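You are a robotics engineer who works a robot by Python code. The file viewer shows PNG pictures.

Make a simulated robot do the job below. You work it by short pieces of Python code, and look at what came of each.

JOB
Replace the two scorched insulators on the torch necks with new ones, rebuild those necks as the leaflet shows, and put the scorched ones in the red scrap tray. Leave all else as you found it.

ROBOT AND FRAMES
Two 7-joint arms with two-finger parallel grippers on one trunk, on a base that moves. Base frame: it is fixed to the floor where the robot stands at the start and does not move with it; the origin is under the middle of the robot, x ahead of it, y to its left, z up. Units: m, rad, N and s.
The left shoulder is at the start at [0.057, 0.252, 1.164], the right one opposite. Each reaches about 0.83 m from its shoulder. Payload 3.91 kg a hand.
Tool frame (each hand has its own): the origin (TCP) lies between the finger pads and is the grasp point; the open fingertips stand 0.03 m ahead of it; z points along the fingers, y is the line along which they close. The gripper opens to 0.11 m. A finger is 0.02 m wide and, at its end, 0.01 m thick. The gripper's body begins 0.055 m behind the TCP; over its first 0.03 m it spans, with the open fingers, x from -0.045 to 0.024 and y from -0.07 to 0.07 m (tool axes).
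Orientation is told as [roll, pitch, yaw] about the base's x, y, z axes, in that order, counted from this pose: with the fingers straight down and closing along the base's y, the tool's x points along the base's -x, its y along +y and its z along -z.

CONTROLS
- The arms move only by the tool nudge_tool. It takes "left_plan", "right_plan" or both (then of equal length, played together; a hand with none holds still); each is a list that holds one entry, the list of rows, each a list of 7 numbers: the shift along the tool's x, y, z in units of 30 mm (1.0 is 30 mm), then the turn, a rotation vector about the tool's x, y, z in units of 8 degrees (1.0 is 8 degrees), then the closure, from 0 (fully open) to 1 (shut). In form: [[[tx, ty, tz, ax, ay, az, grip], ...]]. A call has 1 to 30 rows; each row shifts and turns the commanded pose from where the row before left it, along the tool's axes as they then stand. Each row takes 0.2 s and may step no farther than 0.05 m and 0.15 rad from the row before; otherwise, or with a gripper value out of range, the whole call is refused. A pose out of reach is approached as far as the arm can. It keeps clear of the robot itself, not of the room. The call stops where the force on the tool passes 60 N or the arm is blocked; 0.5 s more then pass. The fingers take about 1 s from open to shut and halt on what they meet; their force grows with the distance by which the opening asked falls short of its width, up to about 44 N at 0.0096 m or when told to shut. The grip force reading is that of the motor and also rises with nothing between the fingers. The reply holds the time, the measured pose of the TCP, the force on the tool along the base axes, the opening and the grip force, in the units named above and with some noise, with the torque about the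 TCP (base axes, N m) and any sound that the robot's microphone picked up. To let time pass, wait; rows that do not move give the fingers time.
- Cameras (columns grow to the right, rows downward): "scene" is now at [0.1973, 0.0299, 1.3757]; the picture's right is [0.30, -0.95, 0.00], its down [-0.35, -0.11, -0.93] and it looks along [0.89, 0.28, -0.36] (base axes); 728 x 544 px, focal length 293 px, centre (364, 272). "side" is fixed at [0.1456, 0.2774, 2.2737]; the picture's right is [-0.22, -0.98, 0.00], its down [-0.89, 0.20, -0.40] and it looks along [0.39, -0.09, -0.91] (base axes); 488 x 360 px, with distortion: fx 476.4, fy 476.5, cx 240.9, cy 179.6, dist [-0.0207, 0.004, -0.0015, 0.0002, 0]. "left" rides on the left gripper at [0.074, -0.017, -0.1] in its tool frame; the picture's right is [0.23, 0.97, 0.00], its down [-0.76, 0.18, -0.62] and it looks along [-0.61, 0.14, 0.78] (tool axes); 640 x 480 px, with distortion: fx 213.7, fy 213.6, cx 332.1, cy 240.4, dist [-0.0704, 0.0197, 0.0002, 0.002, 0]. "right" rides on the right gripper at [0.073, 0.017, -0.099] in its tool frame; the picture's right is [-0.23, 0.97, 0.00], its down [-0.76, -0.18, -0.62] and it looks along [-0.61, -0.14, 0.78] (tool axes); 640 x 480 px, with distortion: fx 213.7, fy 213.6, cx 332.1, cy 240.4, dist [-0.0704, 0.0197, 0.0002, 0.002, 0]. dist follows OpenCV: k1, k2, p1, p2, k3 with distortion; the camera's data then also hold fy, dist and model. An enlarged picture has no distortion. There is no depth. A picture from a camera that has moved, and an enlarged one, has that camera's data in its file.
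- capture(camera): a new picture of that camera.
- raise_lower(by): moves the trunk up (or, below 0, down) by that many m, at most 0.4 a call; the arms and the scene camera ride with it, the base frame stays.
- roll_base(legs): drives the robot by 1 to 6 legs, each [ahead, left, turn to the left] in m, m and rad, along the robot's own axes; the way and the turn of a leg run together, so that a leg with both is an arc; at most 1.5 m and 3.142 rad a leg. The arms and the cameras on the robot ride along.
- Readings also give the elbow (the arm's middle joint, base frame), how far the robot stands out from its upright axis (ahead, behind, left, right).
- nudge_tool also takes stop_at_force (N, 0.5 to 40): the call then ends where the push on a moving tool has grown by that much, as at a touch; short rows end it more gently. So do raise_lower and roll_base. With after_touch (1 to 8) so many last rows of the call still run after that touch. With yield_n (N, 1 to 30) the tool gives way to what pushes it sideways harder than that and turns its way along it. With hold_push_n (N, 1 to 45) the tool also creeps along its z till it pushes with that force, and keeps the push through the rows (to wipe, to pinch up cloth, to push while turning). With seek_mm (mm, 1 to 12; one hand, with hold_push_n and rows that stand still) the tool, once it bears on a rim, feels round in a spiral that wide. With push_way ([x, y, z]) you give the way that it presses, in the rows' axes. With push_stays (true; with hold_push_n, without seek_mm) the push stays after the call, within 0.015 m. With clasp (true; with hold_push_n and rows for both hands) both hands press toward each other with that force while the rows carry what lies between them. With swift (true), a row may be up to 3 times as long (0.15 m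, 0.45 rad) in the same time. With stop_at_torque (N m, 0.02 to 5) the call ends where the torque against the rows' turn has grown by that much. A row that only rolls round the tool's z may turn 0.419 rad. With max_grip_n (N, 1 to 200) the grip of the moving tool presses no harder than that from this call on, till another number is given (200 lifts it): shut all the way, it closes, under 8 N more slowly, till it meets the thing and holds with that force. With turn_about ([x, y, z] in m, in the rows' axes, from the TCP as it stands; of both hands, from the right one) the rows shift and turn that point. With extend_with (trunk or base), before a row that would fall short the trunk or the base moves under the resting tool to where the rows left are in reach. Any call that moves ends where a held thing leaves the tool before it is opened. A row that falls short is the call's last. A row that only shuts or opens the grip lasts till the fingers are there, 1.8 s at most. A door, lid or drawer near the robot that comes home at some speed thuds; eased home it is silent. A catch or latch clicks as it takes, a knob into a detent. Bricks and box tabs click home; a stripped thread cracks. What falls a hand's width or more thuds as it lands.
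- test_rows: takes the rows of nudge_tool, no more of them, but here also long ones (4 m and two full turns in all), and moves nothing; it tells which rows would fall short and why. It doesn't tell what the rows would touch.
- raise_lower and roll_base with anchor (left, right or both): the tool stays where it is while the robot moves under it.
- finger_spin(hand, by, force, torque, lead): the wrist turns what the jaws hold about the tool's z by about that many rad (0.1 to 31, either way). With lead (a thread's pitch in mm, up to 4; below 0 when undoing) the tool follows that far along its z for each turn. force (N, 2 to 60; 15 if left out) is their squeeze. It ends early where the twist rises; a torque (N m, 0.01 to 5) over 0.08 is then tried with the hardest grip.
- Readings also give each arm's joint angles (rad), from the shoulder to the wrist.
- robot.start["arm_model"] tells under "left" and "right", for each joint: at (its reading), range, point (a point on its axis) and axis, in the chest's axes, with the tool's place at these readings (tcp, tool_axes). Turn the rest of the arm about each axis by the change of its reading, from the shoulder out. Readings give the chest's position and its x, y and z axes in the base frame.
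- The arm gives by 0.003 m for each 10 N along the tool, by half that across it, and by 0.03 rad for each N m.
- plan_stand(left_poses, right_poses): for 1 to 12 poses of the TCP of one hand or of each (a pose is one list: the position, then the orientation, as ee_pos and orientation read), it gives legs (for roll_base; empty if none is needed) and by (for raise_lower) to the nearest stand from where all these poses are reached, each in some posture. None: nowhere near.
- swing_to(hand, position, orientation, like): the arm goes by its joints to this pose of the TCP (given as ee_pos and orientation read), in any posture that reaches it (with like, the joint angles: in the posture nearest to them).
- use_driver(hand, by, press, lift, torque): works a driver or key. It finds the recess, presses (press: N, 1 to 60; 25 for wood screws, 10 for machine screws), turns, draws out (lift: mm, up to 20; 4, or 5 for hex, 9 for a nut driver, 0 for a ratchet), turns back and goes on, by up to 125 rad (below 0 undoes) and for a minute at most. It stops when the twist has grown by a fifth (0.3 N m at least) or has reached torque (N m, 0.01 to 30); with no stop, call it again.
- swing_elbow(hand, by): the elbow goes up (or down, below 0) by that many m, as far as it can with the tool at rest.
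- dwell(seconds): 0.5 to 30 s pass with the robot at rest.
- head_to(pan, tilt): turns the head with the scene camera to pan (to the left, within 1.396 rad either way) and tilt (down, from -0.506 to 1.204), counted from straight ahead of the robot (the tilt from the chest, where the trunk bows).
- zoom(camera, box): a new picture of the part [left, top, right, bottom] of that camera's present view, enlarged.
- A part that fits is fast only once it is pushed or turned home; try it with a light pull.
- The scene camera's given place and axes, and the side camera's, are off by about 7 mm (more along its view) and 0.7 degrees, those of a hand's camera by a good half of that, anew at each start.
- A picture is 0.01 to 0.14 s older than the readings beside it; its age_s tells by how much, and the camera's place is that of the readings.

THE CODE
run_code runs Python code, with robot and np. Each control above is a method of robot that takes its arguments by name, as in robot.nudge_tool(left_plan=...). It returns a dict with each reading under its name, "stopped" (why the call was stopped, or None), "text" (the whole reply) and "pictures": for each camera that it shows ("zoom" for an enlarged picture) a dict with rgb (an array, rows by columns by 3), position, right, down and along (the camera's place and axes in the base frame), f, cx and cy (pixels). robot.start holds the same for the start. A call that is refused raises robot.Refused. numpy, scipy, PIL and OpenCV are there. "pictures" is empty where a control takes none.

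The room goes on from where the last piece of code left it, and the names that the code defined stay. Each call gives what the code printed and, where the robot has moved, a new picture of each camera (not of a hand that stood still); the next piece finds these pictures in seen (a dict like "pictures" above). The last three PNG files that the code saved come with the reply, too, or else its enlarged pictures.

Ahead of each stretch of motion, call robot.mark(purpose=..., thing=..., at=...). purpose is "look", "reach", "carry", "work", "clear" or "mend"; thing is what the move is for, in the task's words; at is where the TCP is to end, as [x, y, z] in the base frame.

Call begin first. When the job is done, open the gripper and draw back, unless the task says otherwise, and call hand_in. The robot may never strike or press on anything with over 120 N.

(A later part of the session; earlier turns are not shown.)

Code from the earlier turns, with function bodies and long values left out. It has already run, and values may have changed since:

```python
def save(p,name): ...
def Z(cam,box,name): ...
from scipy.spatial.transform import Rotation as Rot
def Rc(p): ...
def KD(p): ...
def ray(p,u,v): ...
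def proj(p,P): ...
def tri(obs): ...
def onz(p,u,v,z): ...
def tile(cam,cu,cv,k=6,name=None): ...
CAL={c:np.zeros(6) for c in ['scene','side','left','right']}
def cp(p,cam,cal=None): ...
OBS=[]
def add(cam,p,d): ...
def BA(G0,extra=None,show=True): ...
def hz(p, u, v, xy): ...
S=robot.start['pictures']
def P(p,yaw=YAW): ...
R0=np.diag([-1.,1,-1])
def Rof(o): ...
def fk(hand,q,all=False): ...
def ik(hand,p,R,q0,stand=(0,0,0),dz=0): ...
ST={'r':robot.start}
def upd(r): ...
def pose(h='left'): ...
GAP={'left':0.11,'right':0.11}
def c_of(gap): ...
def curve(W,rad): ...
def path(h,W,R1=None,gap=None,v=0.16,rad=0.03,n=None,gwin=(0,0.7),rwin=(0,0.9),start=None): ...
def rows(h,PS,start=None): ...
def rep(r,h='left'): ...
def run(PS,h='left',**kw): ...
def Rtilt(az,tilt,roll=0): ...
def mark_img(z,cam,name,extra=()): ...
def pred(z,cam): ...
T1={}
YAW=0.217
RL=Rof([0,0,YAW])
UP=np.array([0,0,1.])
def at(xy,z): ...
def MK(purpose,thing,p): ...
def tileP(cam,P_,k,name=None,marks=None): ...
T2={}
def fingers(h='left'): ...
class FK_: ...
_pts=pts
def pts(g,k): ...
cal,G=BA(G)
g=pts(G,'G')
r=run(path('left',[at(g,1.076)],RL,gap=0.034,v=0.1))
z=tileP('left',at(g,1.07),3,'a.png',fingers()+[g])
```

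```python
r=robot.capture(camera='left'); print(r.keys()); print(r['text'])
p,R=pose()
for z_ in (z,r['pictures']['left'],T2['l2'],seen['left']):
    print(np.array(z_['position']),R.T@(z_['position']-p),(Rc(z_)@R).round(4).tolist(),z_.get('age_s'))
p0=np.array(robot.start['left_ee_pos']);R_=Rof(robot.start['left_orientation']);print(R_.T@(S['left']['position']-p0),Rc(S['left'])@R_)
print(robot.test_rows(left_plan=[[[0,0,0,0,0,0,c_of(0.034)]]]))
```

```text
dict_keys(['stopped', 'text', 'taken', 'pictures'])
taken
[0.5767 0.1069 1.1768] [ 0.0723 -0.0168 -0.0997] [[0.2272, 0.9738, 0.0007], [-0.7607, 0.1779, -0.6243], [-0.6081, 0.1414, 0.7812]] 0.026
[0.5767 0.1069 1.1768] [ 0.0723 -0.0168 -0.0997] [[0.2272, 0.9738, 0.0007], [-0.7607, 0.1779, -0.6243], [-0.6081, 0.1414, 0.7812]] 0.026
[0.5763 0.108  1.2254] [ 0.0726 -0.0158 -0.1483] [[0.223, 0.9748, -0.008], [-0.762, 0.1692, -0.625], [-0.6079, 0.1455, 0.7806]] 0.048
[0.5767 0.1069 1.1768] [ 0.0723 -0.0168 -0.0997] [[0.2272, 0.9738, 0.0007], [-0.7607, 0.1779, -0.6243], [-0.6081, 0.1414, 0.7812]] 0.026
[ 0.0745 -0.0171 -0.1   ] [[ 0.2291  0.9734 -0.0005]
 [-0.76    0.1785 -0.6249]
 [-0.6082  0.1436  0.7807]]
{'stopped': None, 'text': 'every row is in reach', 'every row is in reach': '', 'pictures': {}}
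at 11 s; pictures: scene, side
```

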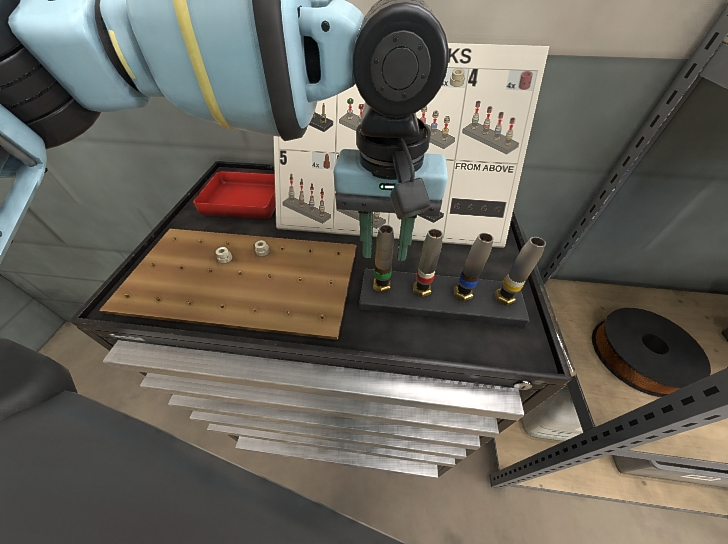

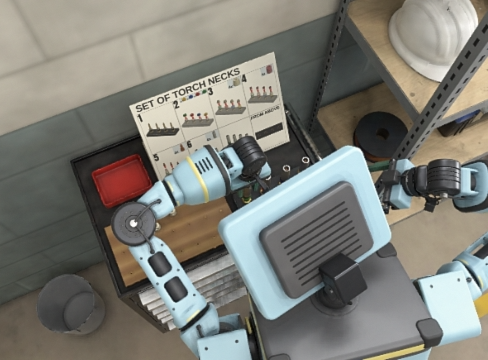

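```python
PAIRS=[]
def addpair(pos,ori,pic):
    R=Rof(ori); Rk=Rc(pic).T  # camera axes as columns
    PAIRS.append((Rk.T@(np.array(pos)-pic['position']),Rot.from_matrix(Rk.T@R)))
addpair(robot.start['left_ee_pos'],robot.start['left_orientation'],S['left'])
addpair([0.5611,0.2509,1.2066],[-0.002,-0.001,0.002],T1['l_b'])
addpair([0.6447,0.1405,1.1267],[0.004,0.001,0.214],T2['l2'])
addpair(ST['r']['left_ee_pos'],ST['r']['left_orientation'],z)
def mount():
    t=np.mean([a for a,b in PAIRS],0); Rm=Rot.concatenate([b for a,b in PAIRS]).mean(); return t,Rm.as_matrix()
t,Rm=mount(); print([(-Rm.T@a).round(4) for a,b in PAIRS],-Rm.T@t,[(Rot.from_matrix(Rm).inv()*b).as_rotvec().round(4) for a,b in PAIRS])
def tool_from(pic):
    t,Rm=mount(); Rk=Rc(pic).T; return np.array(pic['position'])+Rk@t,Rk@Rm
_pose=pose
def pose(h='left'):
    if h!='left': return _pose(h)
    return tool_from(robot.capture(camera='left')['pictures']['left'])
def oriof(R): return Rot.from_matrix(R@R0).as_euler('xyz')
def rep(r,h='left'):
    s=''
    if h=='left':
        pic=robot.capture(camera='left')['pictures']['left']; addpair(r['left_ee_pos'],r['left_orientation'],pic); p,R=tool_from(pic); s=f'TOOL {p} {oriof(R)}'
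    print('t',r['time_s'],'stop',r['stopped'],s,'F',r[h+'_wrist_force'],'M',r[h+'_moment'],'gap',r[h+'_finger_gap'],'gf',r[h+'_grip_force'])
    known=('time_s','left_','right_','trunk travel','robot x','stands out','chest','head pan')
    for l in r['text'].split('\n'):
        if l.strip() and not l.startswith(known): print('  >>',l)
class FK2(FK_):
    def __init__(s,sy,sx,pic,gap): s.pic={a:b for a,b in pic.items() if a!='rgb'}; s.gap=gap; s.sy=sy; s.sx=sx; s.refresh()
    def refresh(s): s.p,s.R=tool_from(s.pic)
for i,o in enumerate(OBS):
    if isinstance(o[2],FK_): OBS[i]=(o[0],o[1],FK2(o[2].sy,o[2].sx,T2['l2'],0.044),o[3])
add('left',z,{'G':(325,310),(0,1):(531,148),(0,2):(570.5,308),FK2(-1,1,z,0.034):(251,146),FK2(1,1,z,0.034):(404,179)})
def refit(show=True):
    global G
    for o in OBS:
        if isinstance(o[2],FK2): o[2].refresh()
    cal,G=BA(G,show=show); CAL.update(cal)
refit(); g=pts(G,'G'); p,R=pose(); print(g,pts(G,'B'),p,oriof(R),R.T@(g-p))
```

```text
[array([ 0.0744, -0.017 , -0.1001]), array([ 0.0728, -0.0172, -0.1006]), array([ 0.0739, -0.0168, -0.0986]), array([ 0.0722, -0.017 , -0.0998])] [ 0.0733 -0.017  -0.0998] [array([0.0003, 0.0015, 0.0008]), array([ 0.0002, -0.0015,  0.0008]), array([ 0.0006, -0.001 , -0.0005]), array([-0.0011,  0.001 , -0.0011])]
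scene [ 0.002  -0.0037  0.0076  0.      0.0018  0.003 ] [0.0005 0.0006 0.0007 0.0015 0.0012 0.0008]
side [ 0.0053 -0.0017  0.0019  0.0042  0.0035 -0.0086] [0.0034 0.0034 0.0021 0.0026 0.0026 0.0015]
left [-0.0032  0.0019 -0.0011 -0.0008  0.0005  0.0054] [0.0002 0.0005 0.0006 0.0009 0.0009 0.001 ]
right [-0.0042 -0.0014 -0.0019  0.0011  0.0163 -0.0047] [0.0007 0.0009 0.001  0.0016 0.0017 0.001 ]
peg [0.5678 0.2044 0.9727 0.2283 0.0496 0.0644] [0.0003 0.0002 0.0008 0.0013 0.0001 0.0001]
neck [0.643  0.1384 1.0906 0.2215 0.0594] [0.0003 0.0002 0.0008 0.0022 0.0001]
IA [0.6545 0.3579] [0.0005 0.0006]
IB [0.6183 0.4092] [0.0006 0.0006]
iz [0.9858] [0.001]
fin [0.0094 0.0009 0.03  ] [0.0001 0.0001 0.0008]
rms 4.238437702823737 [('scene', (4, 0), array([2.4, 0.8])), ('left', (0, 0), array([-0.1,  3.3])), ('left', (1, 0), array([-0.5,  2.4])), ('left', (0, 1), array([1.4, 3.1])), ('left', (1, 1), array([1.2, 2.2])), ('scene', 'G', array([3.5, 1.6])), ('scene', (0, 2), array([-2. , -0.7])), ('left', (3, 0), array([ 0.4, -2.2])), ('left', (4, 0), array([ 0.2, -3.2])), ('left', (0, 1), array([2.1, 0.4])), ('left', (4, 1), array([ 1.1, -2.9])), ('left', (0, 2), array([2.6, 0.1])), ('left', (1, 2), array([ 2.6, -0.6])), ('left', (2, 2), array([ 2.3, -1.3])), ('left', (0, 0), array([2.7, 0.4])), ('left', (0, 1), array([3.3, 0.5])), ('left', (1, 0), array([ 3.6, -0.6])), ('left', (1, 1), array([3.5, 0.1])), ('left', (1, 2), array([4. , 0.5])), ('left', (2, 2), array([4. , 0.4])), ('left', 'G', array([3.2, 0.9])), ('right', F1,-1, array([-2.5, -1.1])), ('left', (0, 1), array([4.2, 0.2])), ('left', (0, 2), array([-67., -13.]))]
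[0.643  0.1384 1.0906] [0.6691 0.0225 1.0906] [0.6446 0.1389 1.0769] [-0.0041  0.001   0.2179] [ 0.0017 -0.0002 -0.0137]
at 11 s; pictures: none, as the robot has not moved
```

```python
for i,o in enumerate(OBS):
    if o[2]==(0,2) and o[3][0]==570.5: OBS[i]=(o[0],o[1],(1,2),o[3])
refit(); g=pts(G,'G'); p,R=pose(); print(g,pts(G,'B'),p,oriof(R),R.T@(g-p))
```

```text
scene [-0.     -0.0047  0.0063  0.0002  0.0086  0.007 ] [0.0005 0.0006 0.0007 0.0015 0.0012 0.0008]
side [ 0.0024 -0.0016 -0.0044  0.0055  0.0061 -0.0011] [0.0034 0.0034 0.0021 0.0026 0.0025 0.0015]
left [-0.0027  0.0025 -0.0028 -0.0048 -0.0016  0.0068] [0.0002 0.0005 0.0006 0.0009 0.0009 0.001 ]
right [-0.001  -0.0002 -0.0072  0.0006  0.0052 -0.0037] [0.0007 0.0009 0.001  0.0016 0.0017 0.001 ]
peg [0.569  0.2039 0.9724 0.2173 0.0501 0.0649] [0.0003 0.0002 0.0008 0.0013 0.0001 0.0001]
neck [0.6436 0.1384 1.0915 0.2168 0.06  ] [0.0003 0.0002 0.0008 0.0022 0.0001]
IA [0.6576 0.3583] [0.0005 0.0006]
IB [0.6216 0.4101] [0.0006 0.0007]
iz [0.9854] [0.001]
fin [0.0093 0.001  0.0284] [0.0001 0.0001 0.0008]
rms 0.4701214724396033 []
[0.6436 0.1384 1.0915] [0.6695 0.0213 1.0915] [0.6446 0.1389 1.0769] [-0.0041  0.001   0.2179] [ 0.0011 -0.0004 -0.0146]
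at 11 s; pictures: none, as the robot has not moved
```

```python
def grip(p=None,f=30,n=1,R=None):
    p0,R0_=pose(); R=R0_ if R is None else R; p=p0 if p is None else p
    PS=[(p,R,GAP['left'])]*(0 if np.allclose(p,p0) else 1)+[(p,R,0.0)]*n
    return run(PS,max_grip_n=f)
r=grip(at(g,1.0765),f=35,R=RL)
print(r['left_wrist_force'])
MK('work','nozzle of the green torch neck',at(g,1.090))
p,R=pose()
r=run([(p+UP*0.002*i,R,0.0) for i in range(1,7)],stop_at_force=22)
z=tileP('scene',at(g,1.03),4,'a.png')
```

```text
t 11.4 stop None TOOL [0.6432 0.1381 1.0756] [-0.002  -0.0047  0.2169] F [-1.1, 3.7, -0.2] M [-0.02, 0.06, 0.0] gap 0.023 gf 34.0
  >> left joints allow a turn about the tool's z of: [4.538, -1.571]
[-1.1, 3.7, -0.2]
t 13.0 stop None TOOL [0.6435 0.1385 1.0855] [ 0.005  -0.0038  0.2197] F [-1.8, 3.6, -11.0] M [0.2, 0.06, -0.02] gap 0.0229 gf 33.6
  >> left joints allow a turn about the tool's z of: [4.538, -1.571]
at 13 s; pictures: scene, left, side, a.png
```

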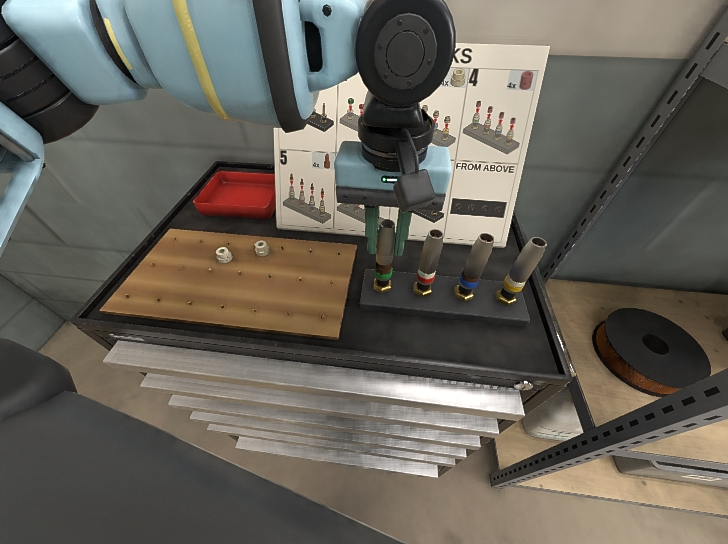

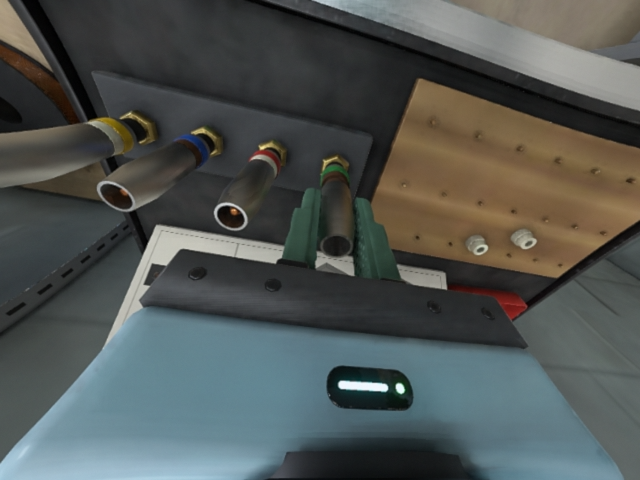

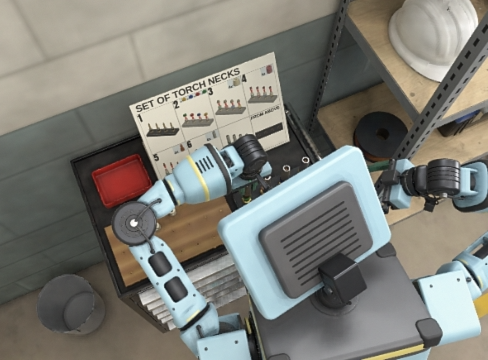

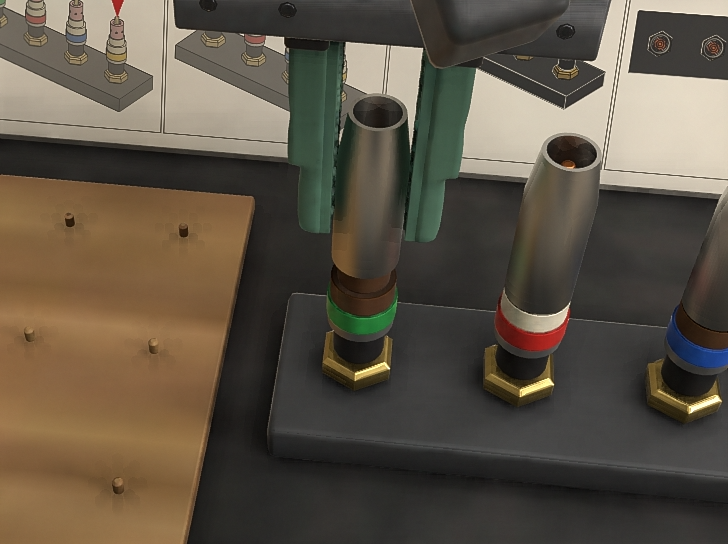

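```python
pgN=pts(G,(1,2)); print(pgN)
MK('carry','nozzle of the green torch neck',at(pgN,1.014))
p,R=pose()
r=run(path('left',[at(p,1.175),at(pgN,1.175),at(pgN,1.026)],RL,rad=0.03,v=0.15))
print('aim',at(pgN,1.026))
z=tileP('left',at(pgN,1.0),3,'a.png',fingers()+[pgN])
z=tileP('right',at(g,1.06),6,'b.png')
z=tileP('scene',at(g,1.05),6,'c.png')
```

```text
[0.685  0.2808 0.9724]
t 17.0 stop None TOOL [0.6845 0.2799 1.0278] [-0.0018  0.0029  0.2187] F [1.1, 0.7, -0.2] M [0.01, 0.06, 0.03] gap 0.0229 gf 33.9
  >> left joints allow a turn about the tool's z of: [4.189, -1.745]
  >> heard: pop
aim [0.685  0.2808 1.026 ]
at 17 s; pictures: scene, left, side, a.png, b.png, c.png
```

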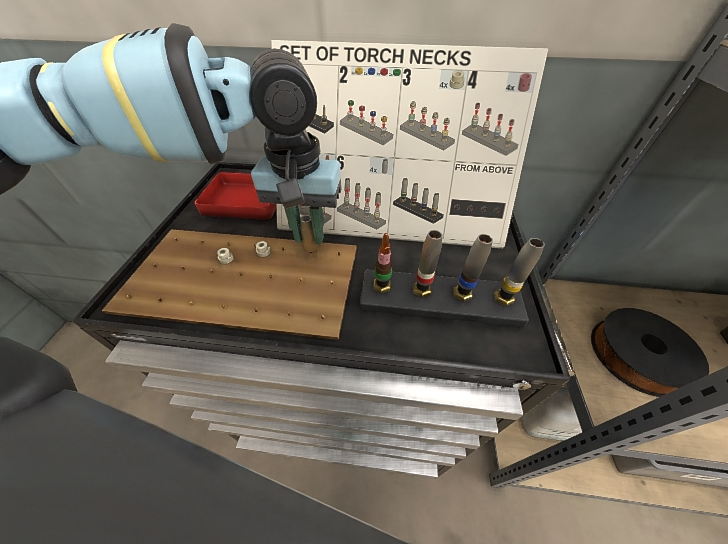

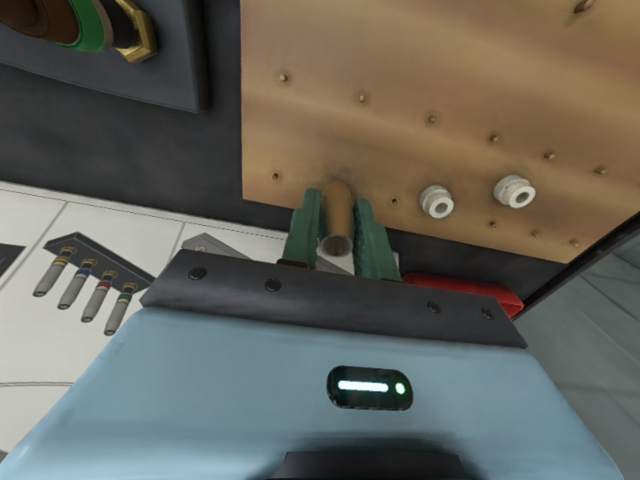

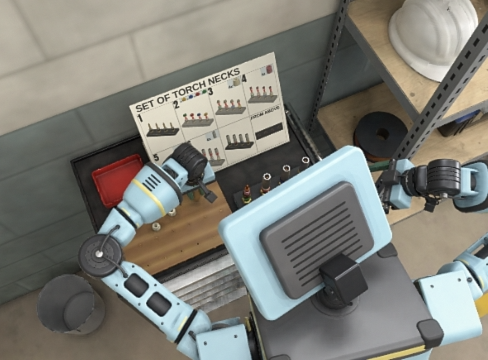

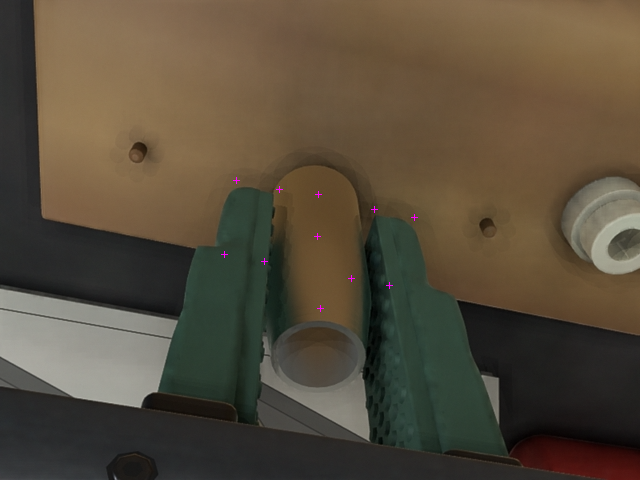

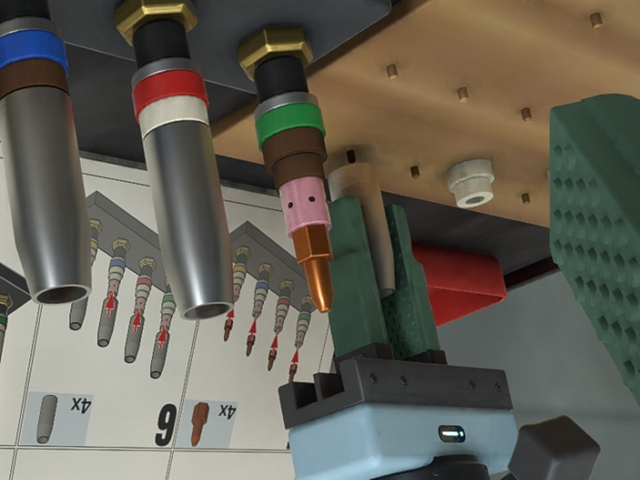

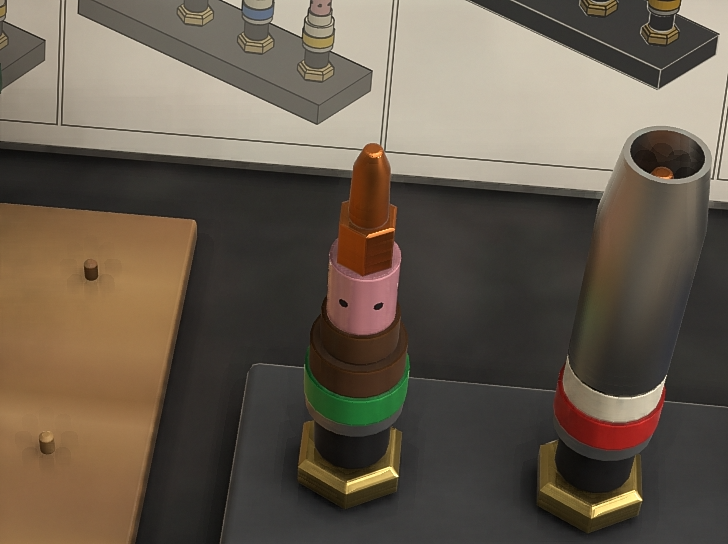

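```python
zS=z; zR=tileP('right',at(g,1.06),6)
s_=cp(zS,'scene'); r_=cp(zR,'right')
print('tip top',tri([(s_,373.5,149),(r_,323.5,311)]))
def front(p,xy,rad):
    f=(p['position'][:2]-xy[:2]);return xy[:2]+f/np.linalg.norm(f)*rad
mm=((at(g,1.05)-s_['position'])@s_['along'])/s_['f']*1000; print('mm/px',mm,'diff dia',72*mm,'hex',57*mm,'shank',40*mm,'ins top',79*mm*1.02,'flange',98*mm*1.03)
for nm,(u,v),rad in [('hex top',(366,236),.0055),('hex bottom',(363,274),.006),('diff bottom',(361,335),.008),('ins top',(360,342),.009),('step',(359,365),.009),('flange top',(358,373),.0115),('flange bottom',(357,398),.0115)]:
    print(nm,np.round(hz(s_,u,v,front(s_,g,rad)),4))
for nm,(u,v),rad in [('hex top',(317,254),.0055),('hex bottom',(311,223),.006),('diff bottom',(302,177),.008),('step',(297,154),.009),('flange bottom',(292,128),.0115)]:
    print('R',nm,np.round(hz(r_,u,v,front(r_,g,rad)),4))
for uv in [(338,262),(363,274),(392,264)]:
    q=onz(s_,*uv,1.057)-g; print(uv,q[:2],np.degrees(np.arctan2(q[1],q[0])-YAW))
CMD={}
def sync(): CMD['p'],CMD['R']=pose()
def run(PS,h='left',**kw):
    r=upd(robot.nudge_tool(left_plan=[rows(h,PS,(CMD['p'],CMD['R']))],**kw)); GAP[h]=PS[-1][2]
    CMD['p'],CMD['R']=np.array(PS[-1][0]),PS[-1][1]; rep(r,h); return r
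def go(W,R1=None,gap=None,kw={},**k):
    return run(path('left',W,R1,gap,start=(CMD['p'],CMD['R']),**k),**kw)
sync()
r=run([(at(pgN,z_),RL,0.0) for z_ in (1.023,1.019,1.0165,1.015,1.0135,1.012,1.0105,1.009)],stop_at_force=3)
```

```text
tip top (array([0.6459, 0.1389, 1.0846]), [0.0002, 0.0002])
mm/px 0.2246635975123484 diff dia 16.175779020889085 hex 12.80582505820386 shank 8.986543900493936 ins top 18.103392687545032 flange 22.677543532896447
hex top [1.0664 0.0002]
hex bottom [1.0553 0.0002]
diff bottom [1.0378 0.0004]
ins top [1.0365 0.0003]
step [1.0287 0.0005]
flange top [1.0287 0.0004]
flange bottom [1.02   0.0006]
R hex top [1.0658 0.0004]
R hex bottom [1.0543 0.0004]
R diff bottom [1.0374 0.0004]
R step [1.0289 0.0006]
R flange bottom [1.0198 0.0006]
(338, 262) [-0.0058  0.0047] 128.66873922493838
(363, 274) [-0.0075 -0.0016] -180.35960140045674
(392, 264) [-0.0024 -0.0067] -122.00092052974003
t 18.6 stop stopped in row 6 (left hand): the force on the tool changed by as much as was asked; the commanded pose now lies on the row's line, as far along as the tool got TOOL [0.686  0.2802 1.015 ] [-0.0031 -0.0048  0.2191] F [0.1, -0.2, -0.9] M [0.01, 0.0, 0.0] gap 0.0229 gf 33.3
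  >> left joints allow a turn about the tool's z of: [4.189, -1.745]
  >> stopped in row 6 (left hand): the force on the tool changed by as much as was asked; the commanded pose now lies on the row's line, as far along as the tool got
at 19 s; pictures: scene, left, side, 090_zoom.png
```

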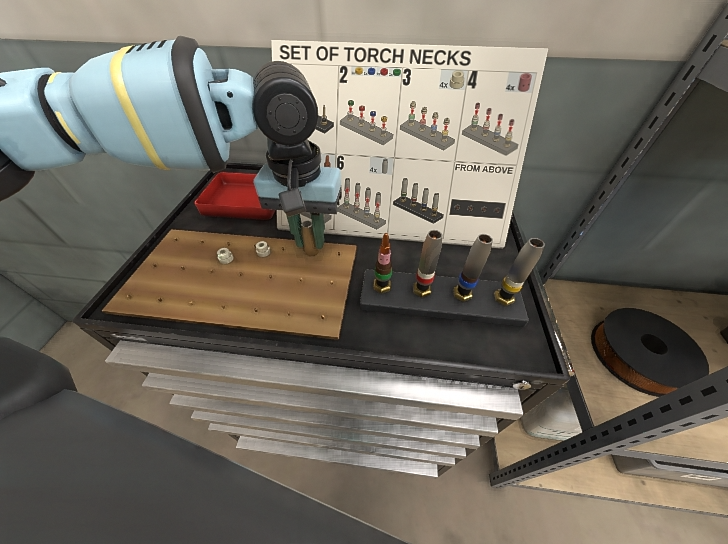

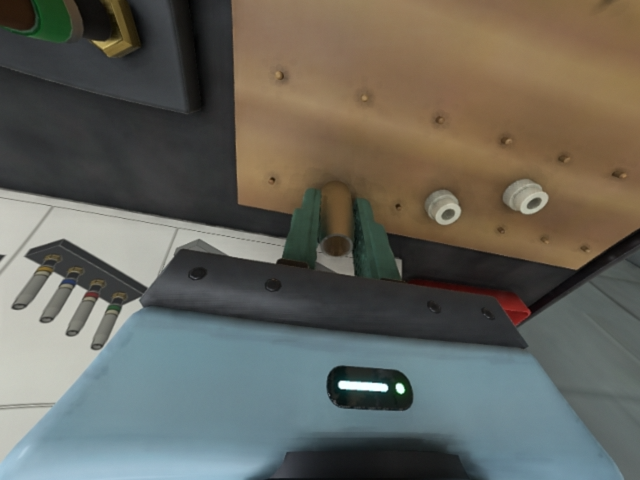

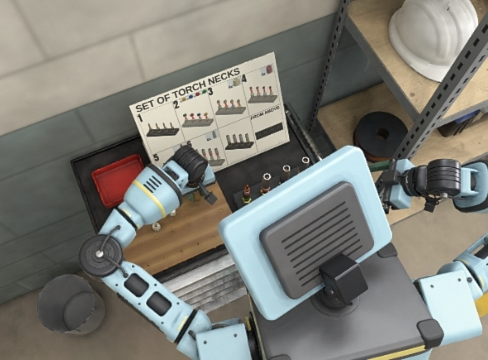

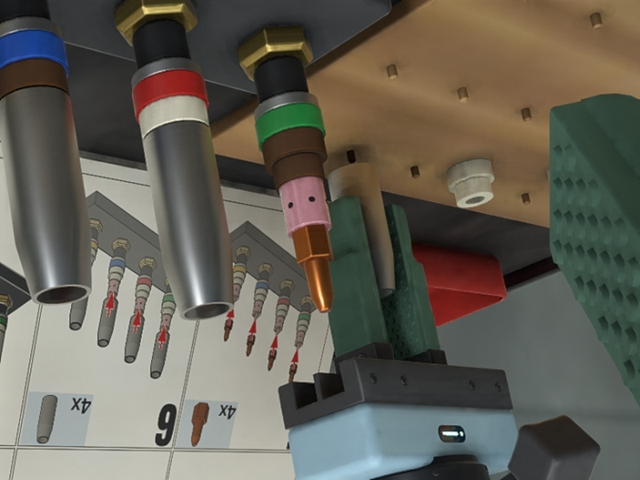

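```python
sync(); NZ=dict(p=CMD['p'].copy(),R=CMD['R'].copy())
_run=run
def run(PS,h='left',**kw):
    r=_run(PS,h,**kw)
    if r['stopped']: sync()
    return r
def release(gap): return run([(CMD['p'],CMD['R'],gap)])
def grip(f=30,p=None,R=None):
    R=CMD['R'] if R is None else R
    PS=([] if p is None else [(p,R,GAP['left'])])+[(CMD['p'] if p is None else p,R,0.0)]
    return run(PS,max_grip_n=f)
MK('clear','nozzle of the green torch neck',at(pgN,1.08))
r=release(0.034)
MK('reach','contact tip of the green torch neck',at(g,1.0865))
r=go([at(NZ['p'],1.14),at(g,1.14),at(g,1.10)],RL,gap=0.026,gwin=(0.3,0.8),rad=[0.05,0.025])
def look(P_,kl=4,marks=(),cams=('left','right','scene')):
    o={}
    for c,nm in zip(cams,'abc'): o[c]=tileP(c,P_,kl if c=='left' else 6,nm+'.png',list(marks))
    return o
V=look(at(g,1.065),5,[at(g,1.0846),at(g,1.02)]+fingers()[-2:-1])
```

```text
t 19.1 stop None TOOL [0.6836 0.2795 1.0162] [-0.0027 -0.0054  0.219 ] F [-0.8, -0.8, 0.3] M [-0.02, 0.0, 0.01] gap 0.0337 gf 0.1
  >> left joints allow a turn about the tool's z of: [4.189, -1.745]
t 22.2 stop None TOOL [0.6426 0.1397 1.1018] [0.003  0.0017 0.2174] F [0.0, 0.3, 0.1] M [0.03, 0.03, 0.0] gap 0.0263 gf 0.1
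  >> left joints allow a turn about the tool's z of: [4.538, -1.571]
at 22 s; pictures: scene, left, side, a.png, b.png, c.png
```

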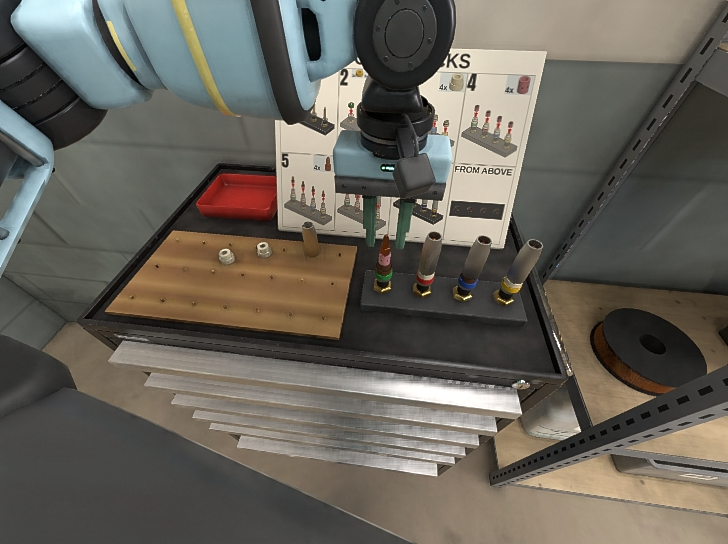

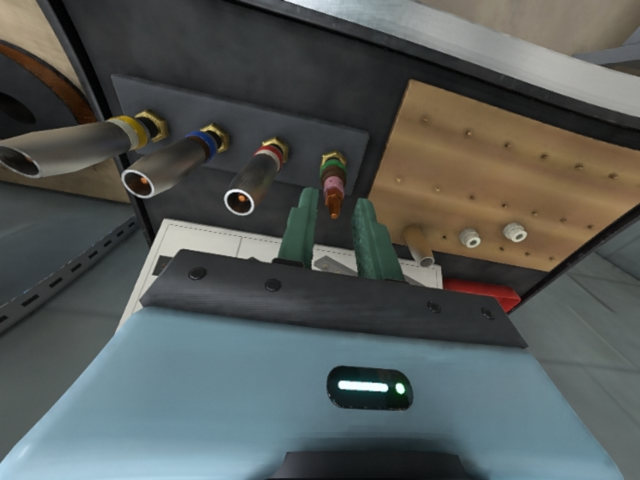

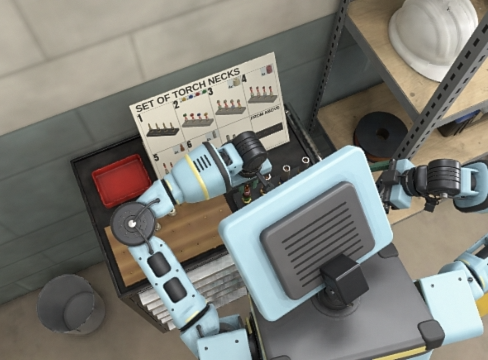

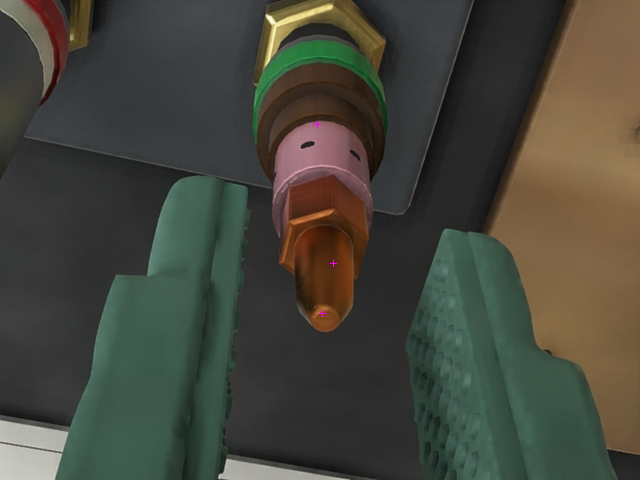

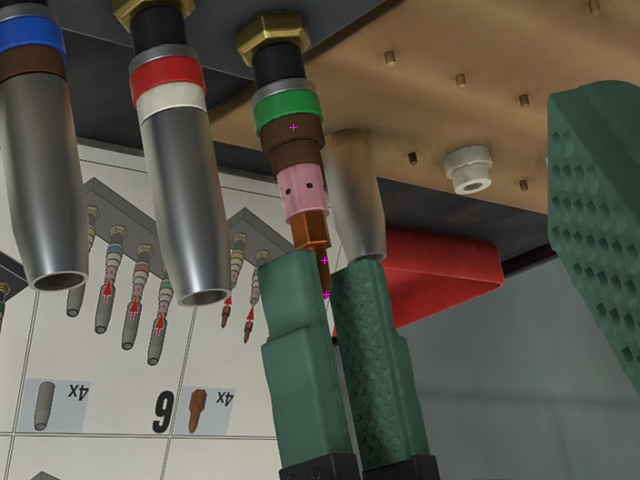

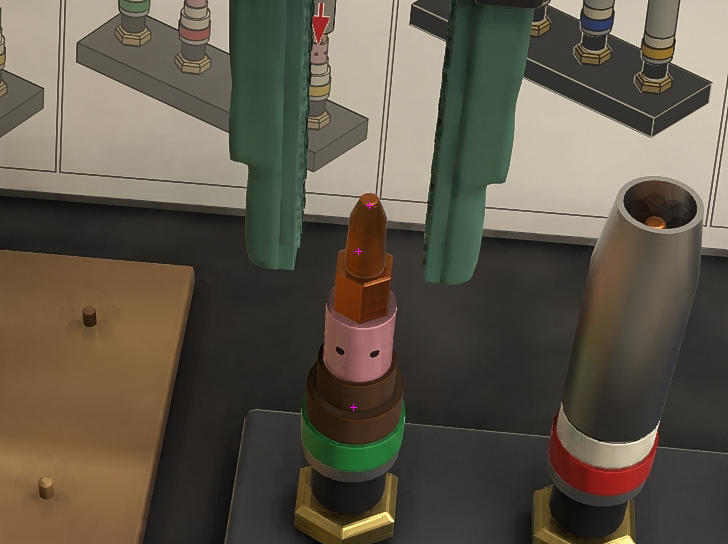

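```python
sync()
r=go([at(g,1.0862)],RL,gap=0.021,v=0.06)
p,R=pose(); print(R.T@(at(g,1.06)-p))
V=look(at(g,1.06),5,fingers()[-2:-1])
```

```text
t 23.3 stop None TOOL [0.6439 0.1377 1.0847] [0.002  0.0023 0.2179] F [-0.5, -0.2, 0.4] M [0.0, -0.03, 0.03] gap 0.021 gf 0.2
  >> left joints allow a turn about the tool's z of: [4.538, -1.571]
[0.0001 0.0007 0.0247]
at 23 s; pictures: scene, left, side, a.png, b.png, c.png
```

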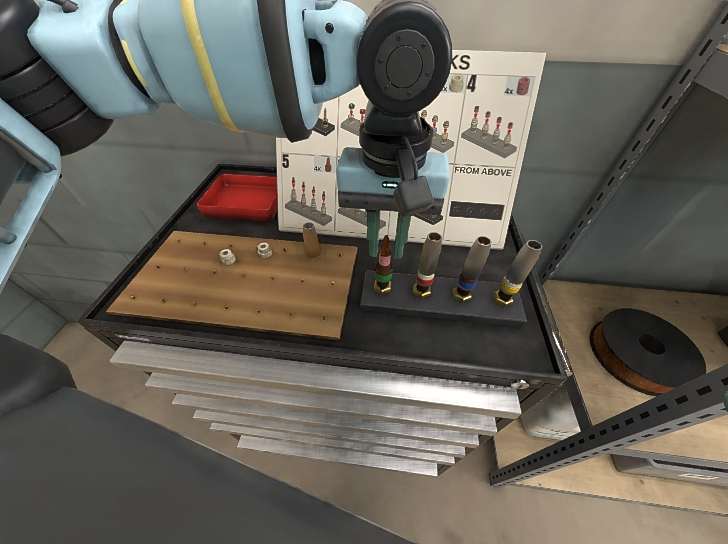

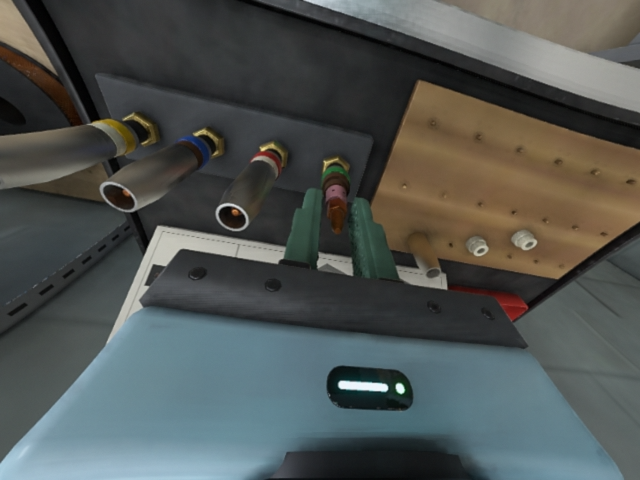

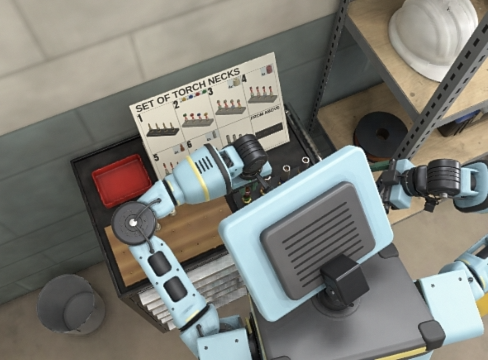

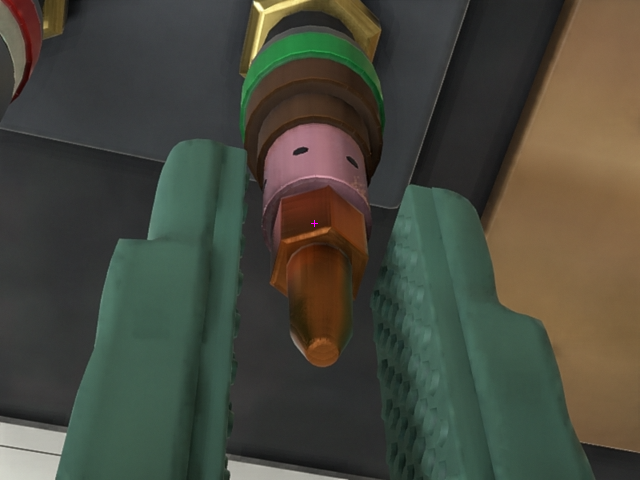

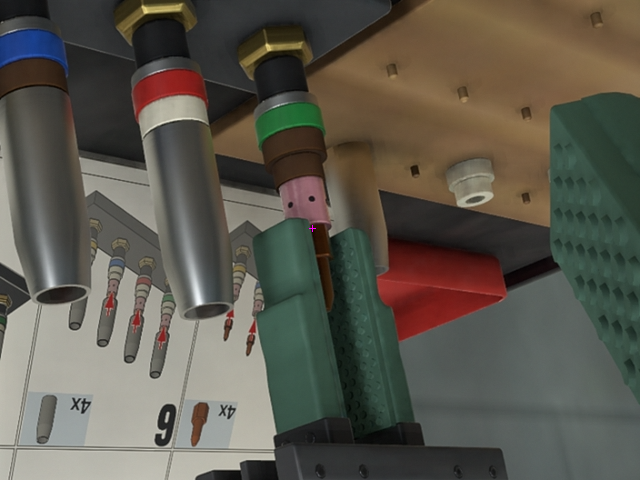

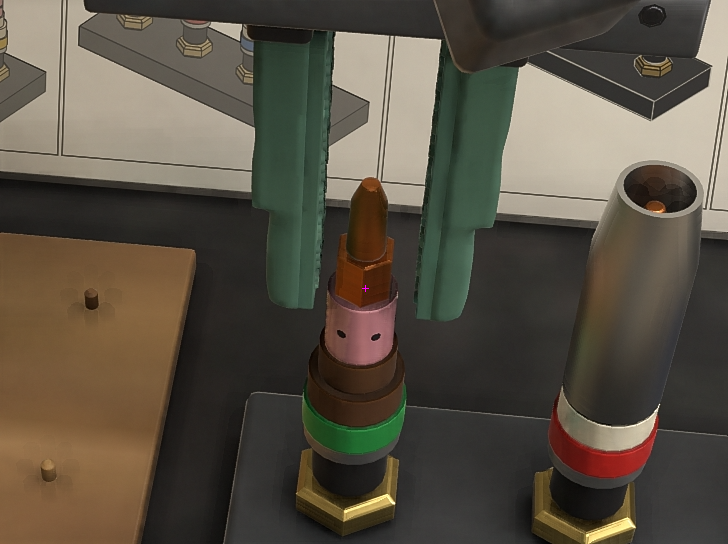

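```python
def soft(k=0.5):
    p,R=pose(); CMD['p']=CMD['p']+k*(p-CMD['p']); CMD['R']=CMD['R']@Rot.from_rotvec(k*Rot.from_matrix(CMD['R'].T@R).as_rotvec()).as_matrix()
soft(0.7)
r=grip(f=30,p=at(g,1.0868),R=RL)
MK('work','contact tip of the green torch neck',at(g,1.09))
r=upd(robot.finger_spin(hand='left',by=-12.0,force=25,torque=0.5,lead=-1.0)); rep(r); print(r['left_joint angles'])
V=look(at(g,1.06),4,fingers()[-2:-1])
```

```text
t 24.6 stop None TOOL [0.6429 0.1396 1.0864] [-0.0041 -0.0001  0.2109] F [-1.2, 0.6, 1.0] M [0.07, 0.04, -0.01] gap 0.0126 gf 26.0
  >> left joints allow a turn about the tool's z of: [4.538, -1.571]
t 76.1 stop None TOOL [0.6438 0.1395 1.0898] [ 0.0038 -0.0101 -0.351 ] F [0.6, 0.1, -0.3] M [0.03, -0.01, -0.02] gap 0.0222 gf 0.1
  >> fingers rolled: -12.008
  >> strokes: 5
[1.861, 0.421, -1.096, 1.803, 1.55, -2.009, 0.997]
at 76 s; pictures: scene, left, side, a.png, b.png, c.png
```

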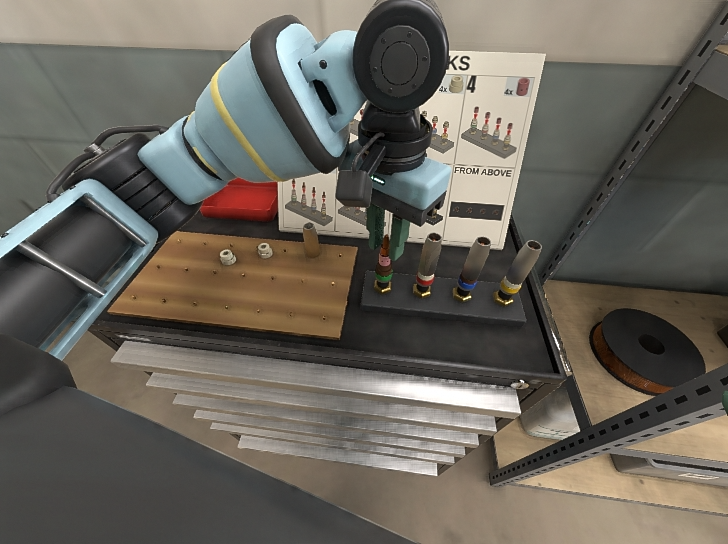

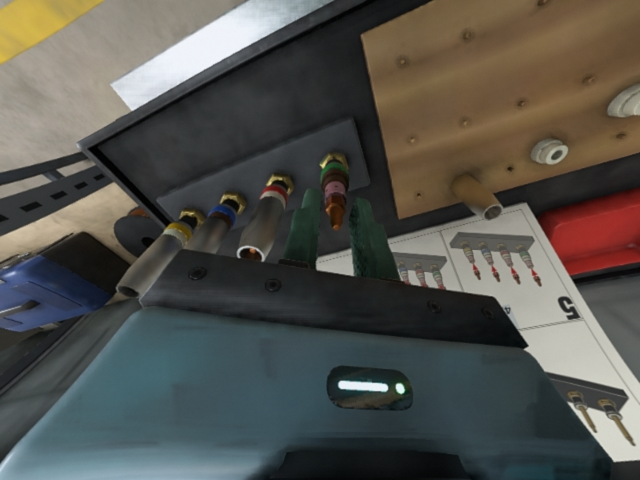

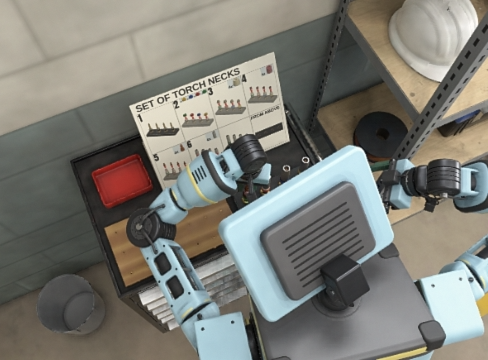

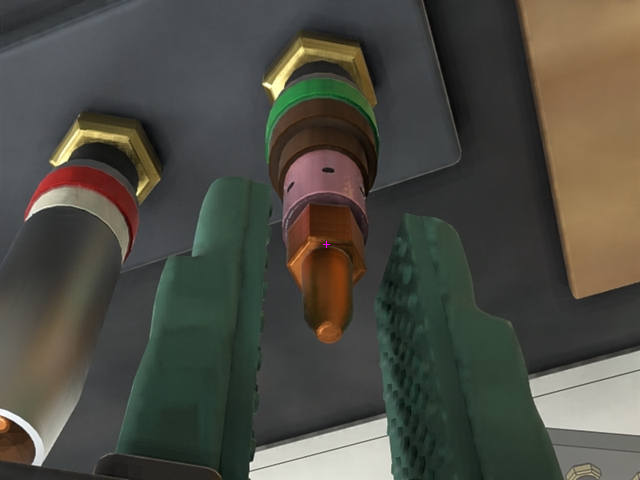

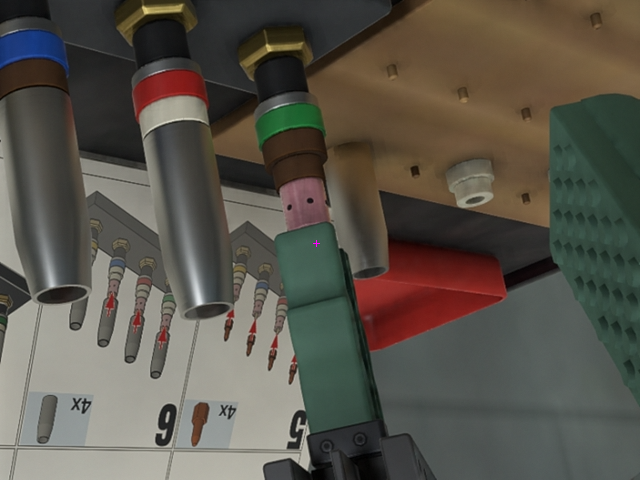

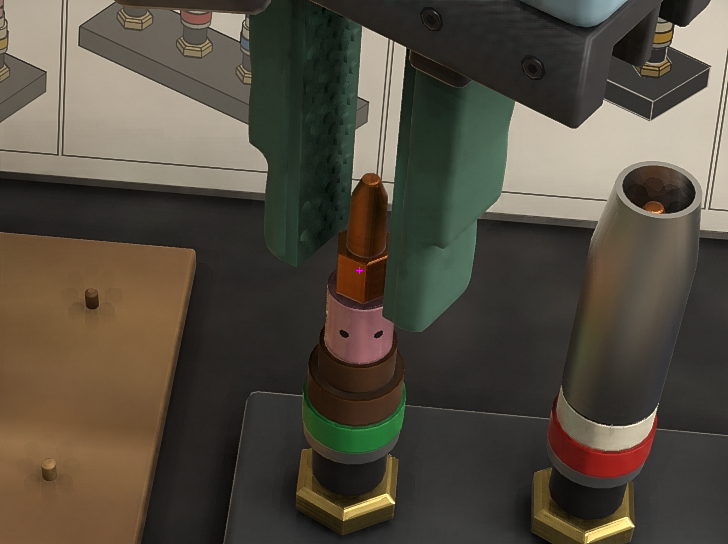

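```python
print(r['text'])
l_=cp(V['left'],'left')
for uv in [(309,204),(349,207)]:
    q=onz(l_,*uv,1.0565)-g; print(uv,q[:2],np.degrees(np.arctan2(q[1],q[0])-YAW))
for uv in [(307,239),(351,243),(365,272),(287,266)]:
    q=onz(l_,*uv,1.0672)-g; print(uv,q[:2],np.degrees(np.arctan2(q[1],q[0])-YAW))
print(hz(l_,329,331,g),hz(cp(V['scene'],'scene'),371.5,178,g))
```

```text
time_s: 76.1
left_ee_pos: [0.6443, 0.1381, 1.0892]
left_orientation: [0.005, -0.01, -0.35]
left_wrist_force: [0.6, 0.1, -0.3]
left_mean force: [0.17, -0.43, -0.33]
left_moment: [0.03, -0.01, -0.02]
left_finger_gap: 0.0222
left_grip_force: 0.1
left_joint angles: [1.861, 0.421, -1.096, 1.803, 1.55, -2.009, 0.997]
left_elbow: [0.5532, 0.4027, 1.1503]
right_ee_pos: [0.5285, -0.1554, 1.1818]
right_orientation: [-0.003, -0.697, 1.053]
right_wrist_force: [-0.5, -0.2, -0.4]
right_mean force: [-0.01, -0.08, 0.16]
right_moment: [-0.01, -0.02, -0.01]
right_finger_gap: 0.1099
right_grip_force: 0.1
right_joint angles: [2.1, 1.267, -1.052, 2.428, -1.19, 1.257, -2.923]
right_elbow: [0.3611, -0.5194, 1.2031]
trunk travel left (down, up): [-0.431, 0.084]
robot x, y, heading: [0.1879, 0.0398, 0.001]
stands out: [0.507, 0.28, 0.435, 0.632]
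chest position: [0.2211, 0.0409, 1.1794]
chest axes: [[0.919, 0.0013, -0.3942], [-0.0014, 1.0, 0.0], [0.3942, 0.0006, 0.919]]
head pan, tilt: [0.351, 0.848]
fingers rolled: -12.008
strokes: 5
(309, 204) [-0.0063 -0.0013] -180.98128594482256
(349, 207) [-0.0048  0.0058] 117.13906786089704
(307, 239) [-0.0053 -0.0018] -174.11697392294175
(351, 243) [-0.0036  0.0056] 110.34961380957203
(365, 272) [0.0025 0.0075] 59.10361406528354
(287, 266) [-0.0005 -0.0059] -107.27249489033436
(np.float64(1.0868993281129835), np.float64(0.0009694138260928988)) (np.float64(1.088030624940272), np.float64(9.99495589776274e-06))
at 76 s; pictures: none, as the robot has not moved
```

```python
def Rphi(phi): return RL@Rot.from_euler('z',phi).as_matrix()
def phi_now(R=None):
    R=CMD['R'] if R is None else R; M=RL.T@R; return np.arctan2(M[1,0],M[0,0])
def turn(p0,p1,a0,a1,gap,step=0.40):
    n=int(np.ceil(abs(a1-a0)/step))+1
    w=np.ones(n); w[0]=w[-1]=0.5; u=np.cumsum(w)/w.sum()
    return [(np.array(p0)+(np.array(p1)-p0)*k,Rphi(a0+(a1-a0)*k),gap) for k in u]
sync(); ph=phi_now(); print(ph)
A=4*np.pi/3
PS=[(at(g,1.0875),Rphi(ph+0.1),0.0222)]+turn(at(g,1.0875),at(g,1.0875),ph+0.1,A,0.0222)+[(at(g,1.0875),Rphi(A),0.0)]+turn(at(g,1.0875),at(g,1.089),A,0,0.0)
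print(len(PS),robot.test_rows(left_plan=[rows('left',PS,(CMD['p'],CMD['R']))])['text'])
```

```text
0.568033942413634
24 every row is in reach
at 76 s; pictures: scene, side
```

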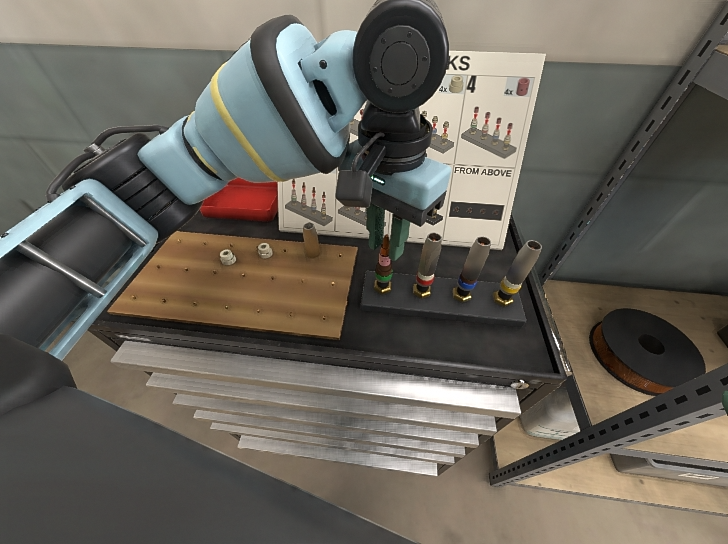

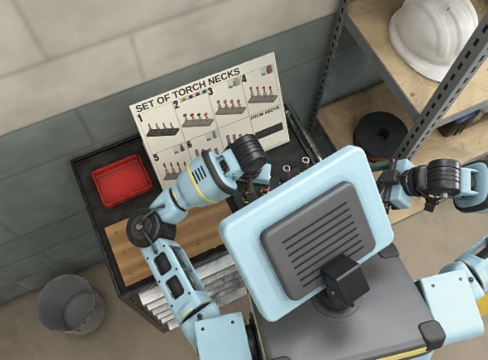

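```python
MK('work','contact tip of the green torch neck',at(g,1.09))
r=upd(robot.swing_elbow(hand='left',by=0.10)); rep(r); print(r['left_joint angles'],r['left_elbow'])
soft(0.7); ph=phi_now()
PS=[(at(g,1.0878),Rphi(ph+0.1),0.0222)]+turn(at(g,1.0878),at(g,1.0878),ph+0.1,A,0.0222)
r=run(PS); print(r['left_joint angles'],r['left_elbow'])
V=look(at(g,1.06),4,fingers()[-2:-1])
```

```text
t 77.5 stop None TOOL [0.6438 0.1394 1.09  ] [ 0.0045 -0.0101 -0.3508] F [-0.3, 0.5, 0.2] M [0.0, -0.02, -0.01] gap 0.0222 gf 0.0
[2.217, 0.503, -1.534, 1.803, 1.796, -1.667, 0.962] [0.5342, 0.4241, 1.2416]
t 80.1 stop None TOOL [0.6432 0.1378 1.0874] [-0.0036 -0.0027  2.3117] F [-0.1, 0.0, 1.0] M [0.01, 0.0, -0.02] gap 0.0222 gf 0.0
  >> left joints allow a turn about the tool's z of: [0.349, -5.76]
[2.101, 0.485, -1.4, 1.792, 1.728, -1.773, -2.639] [0.5453, 0.4202, 1.2111]
at 80 s; pictures: scene, left, side, a.png, b.png, c.png
```

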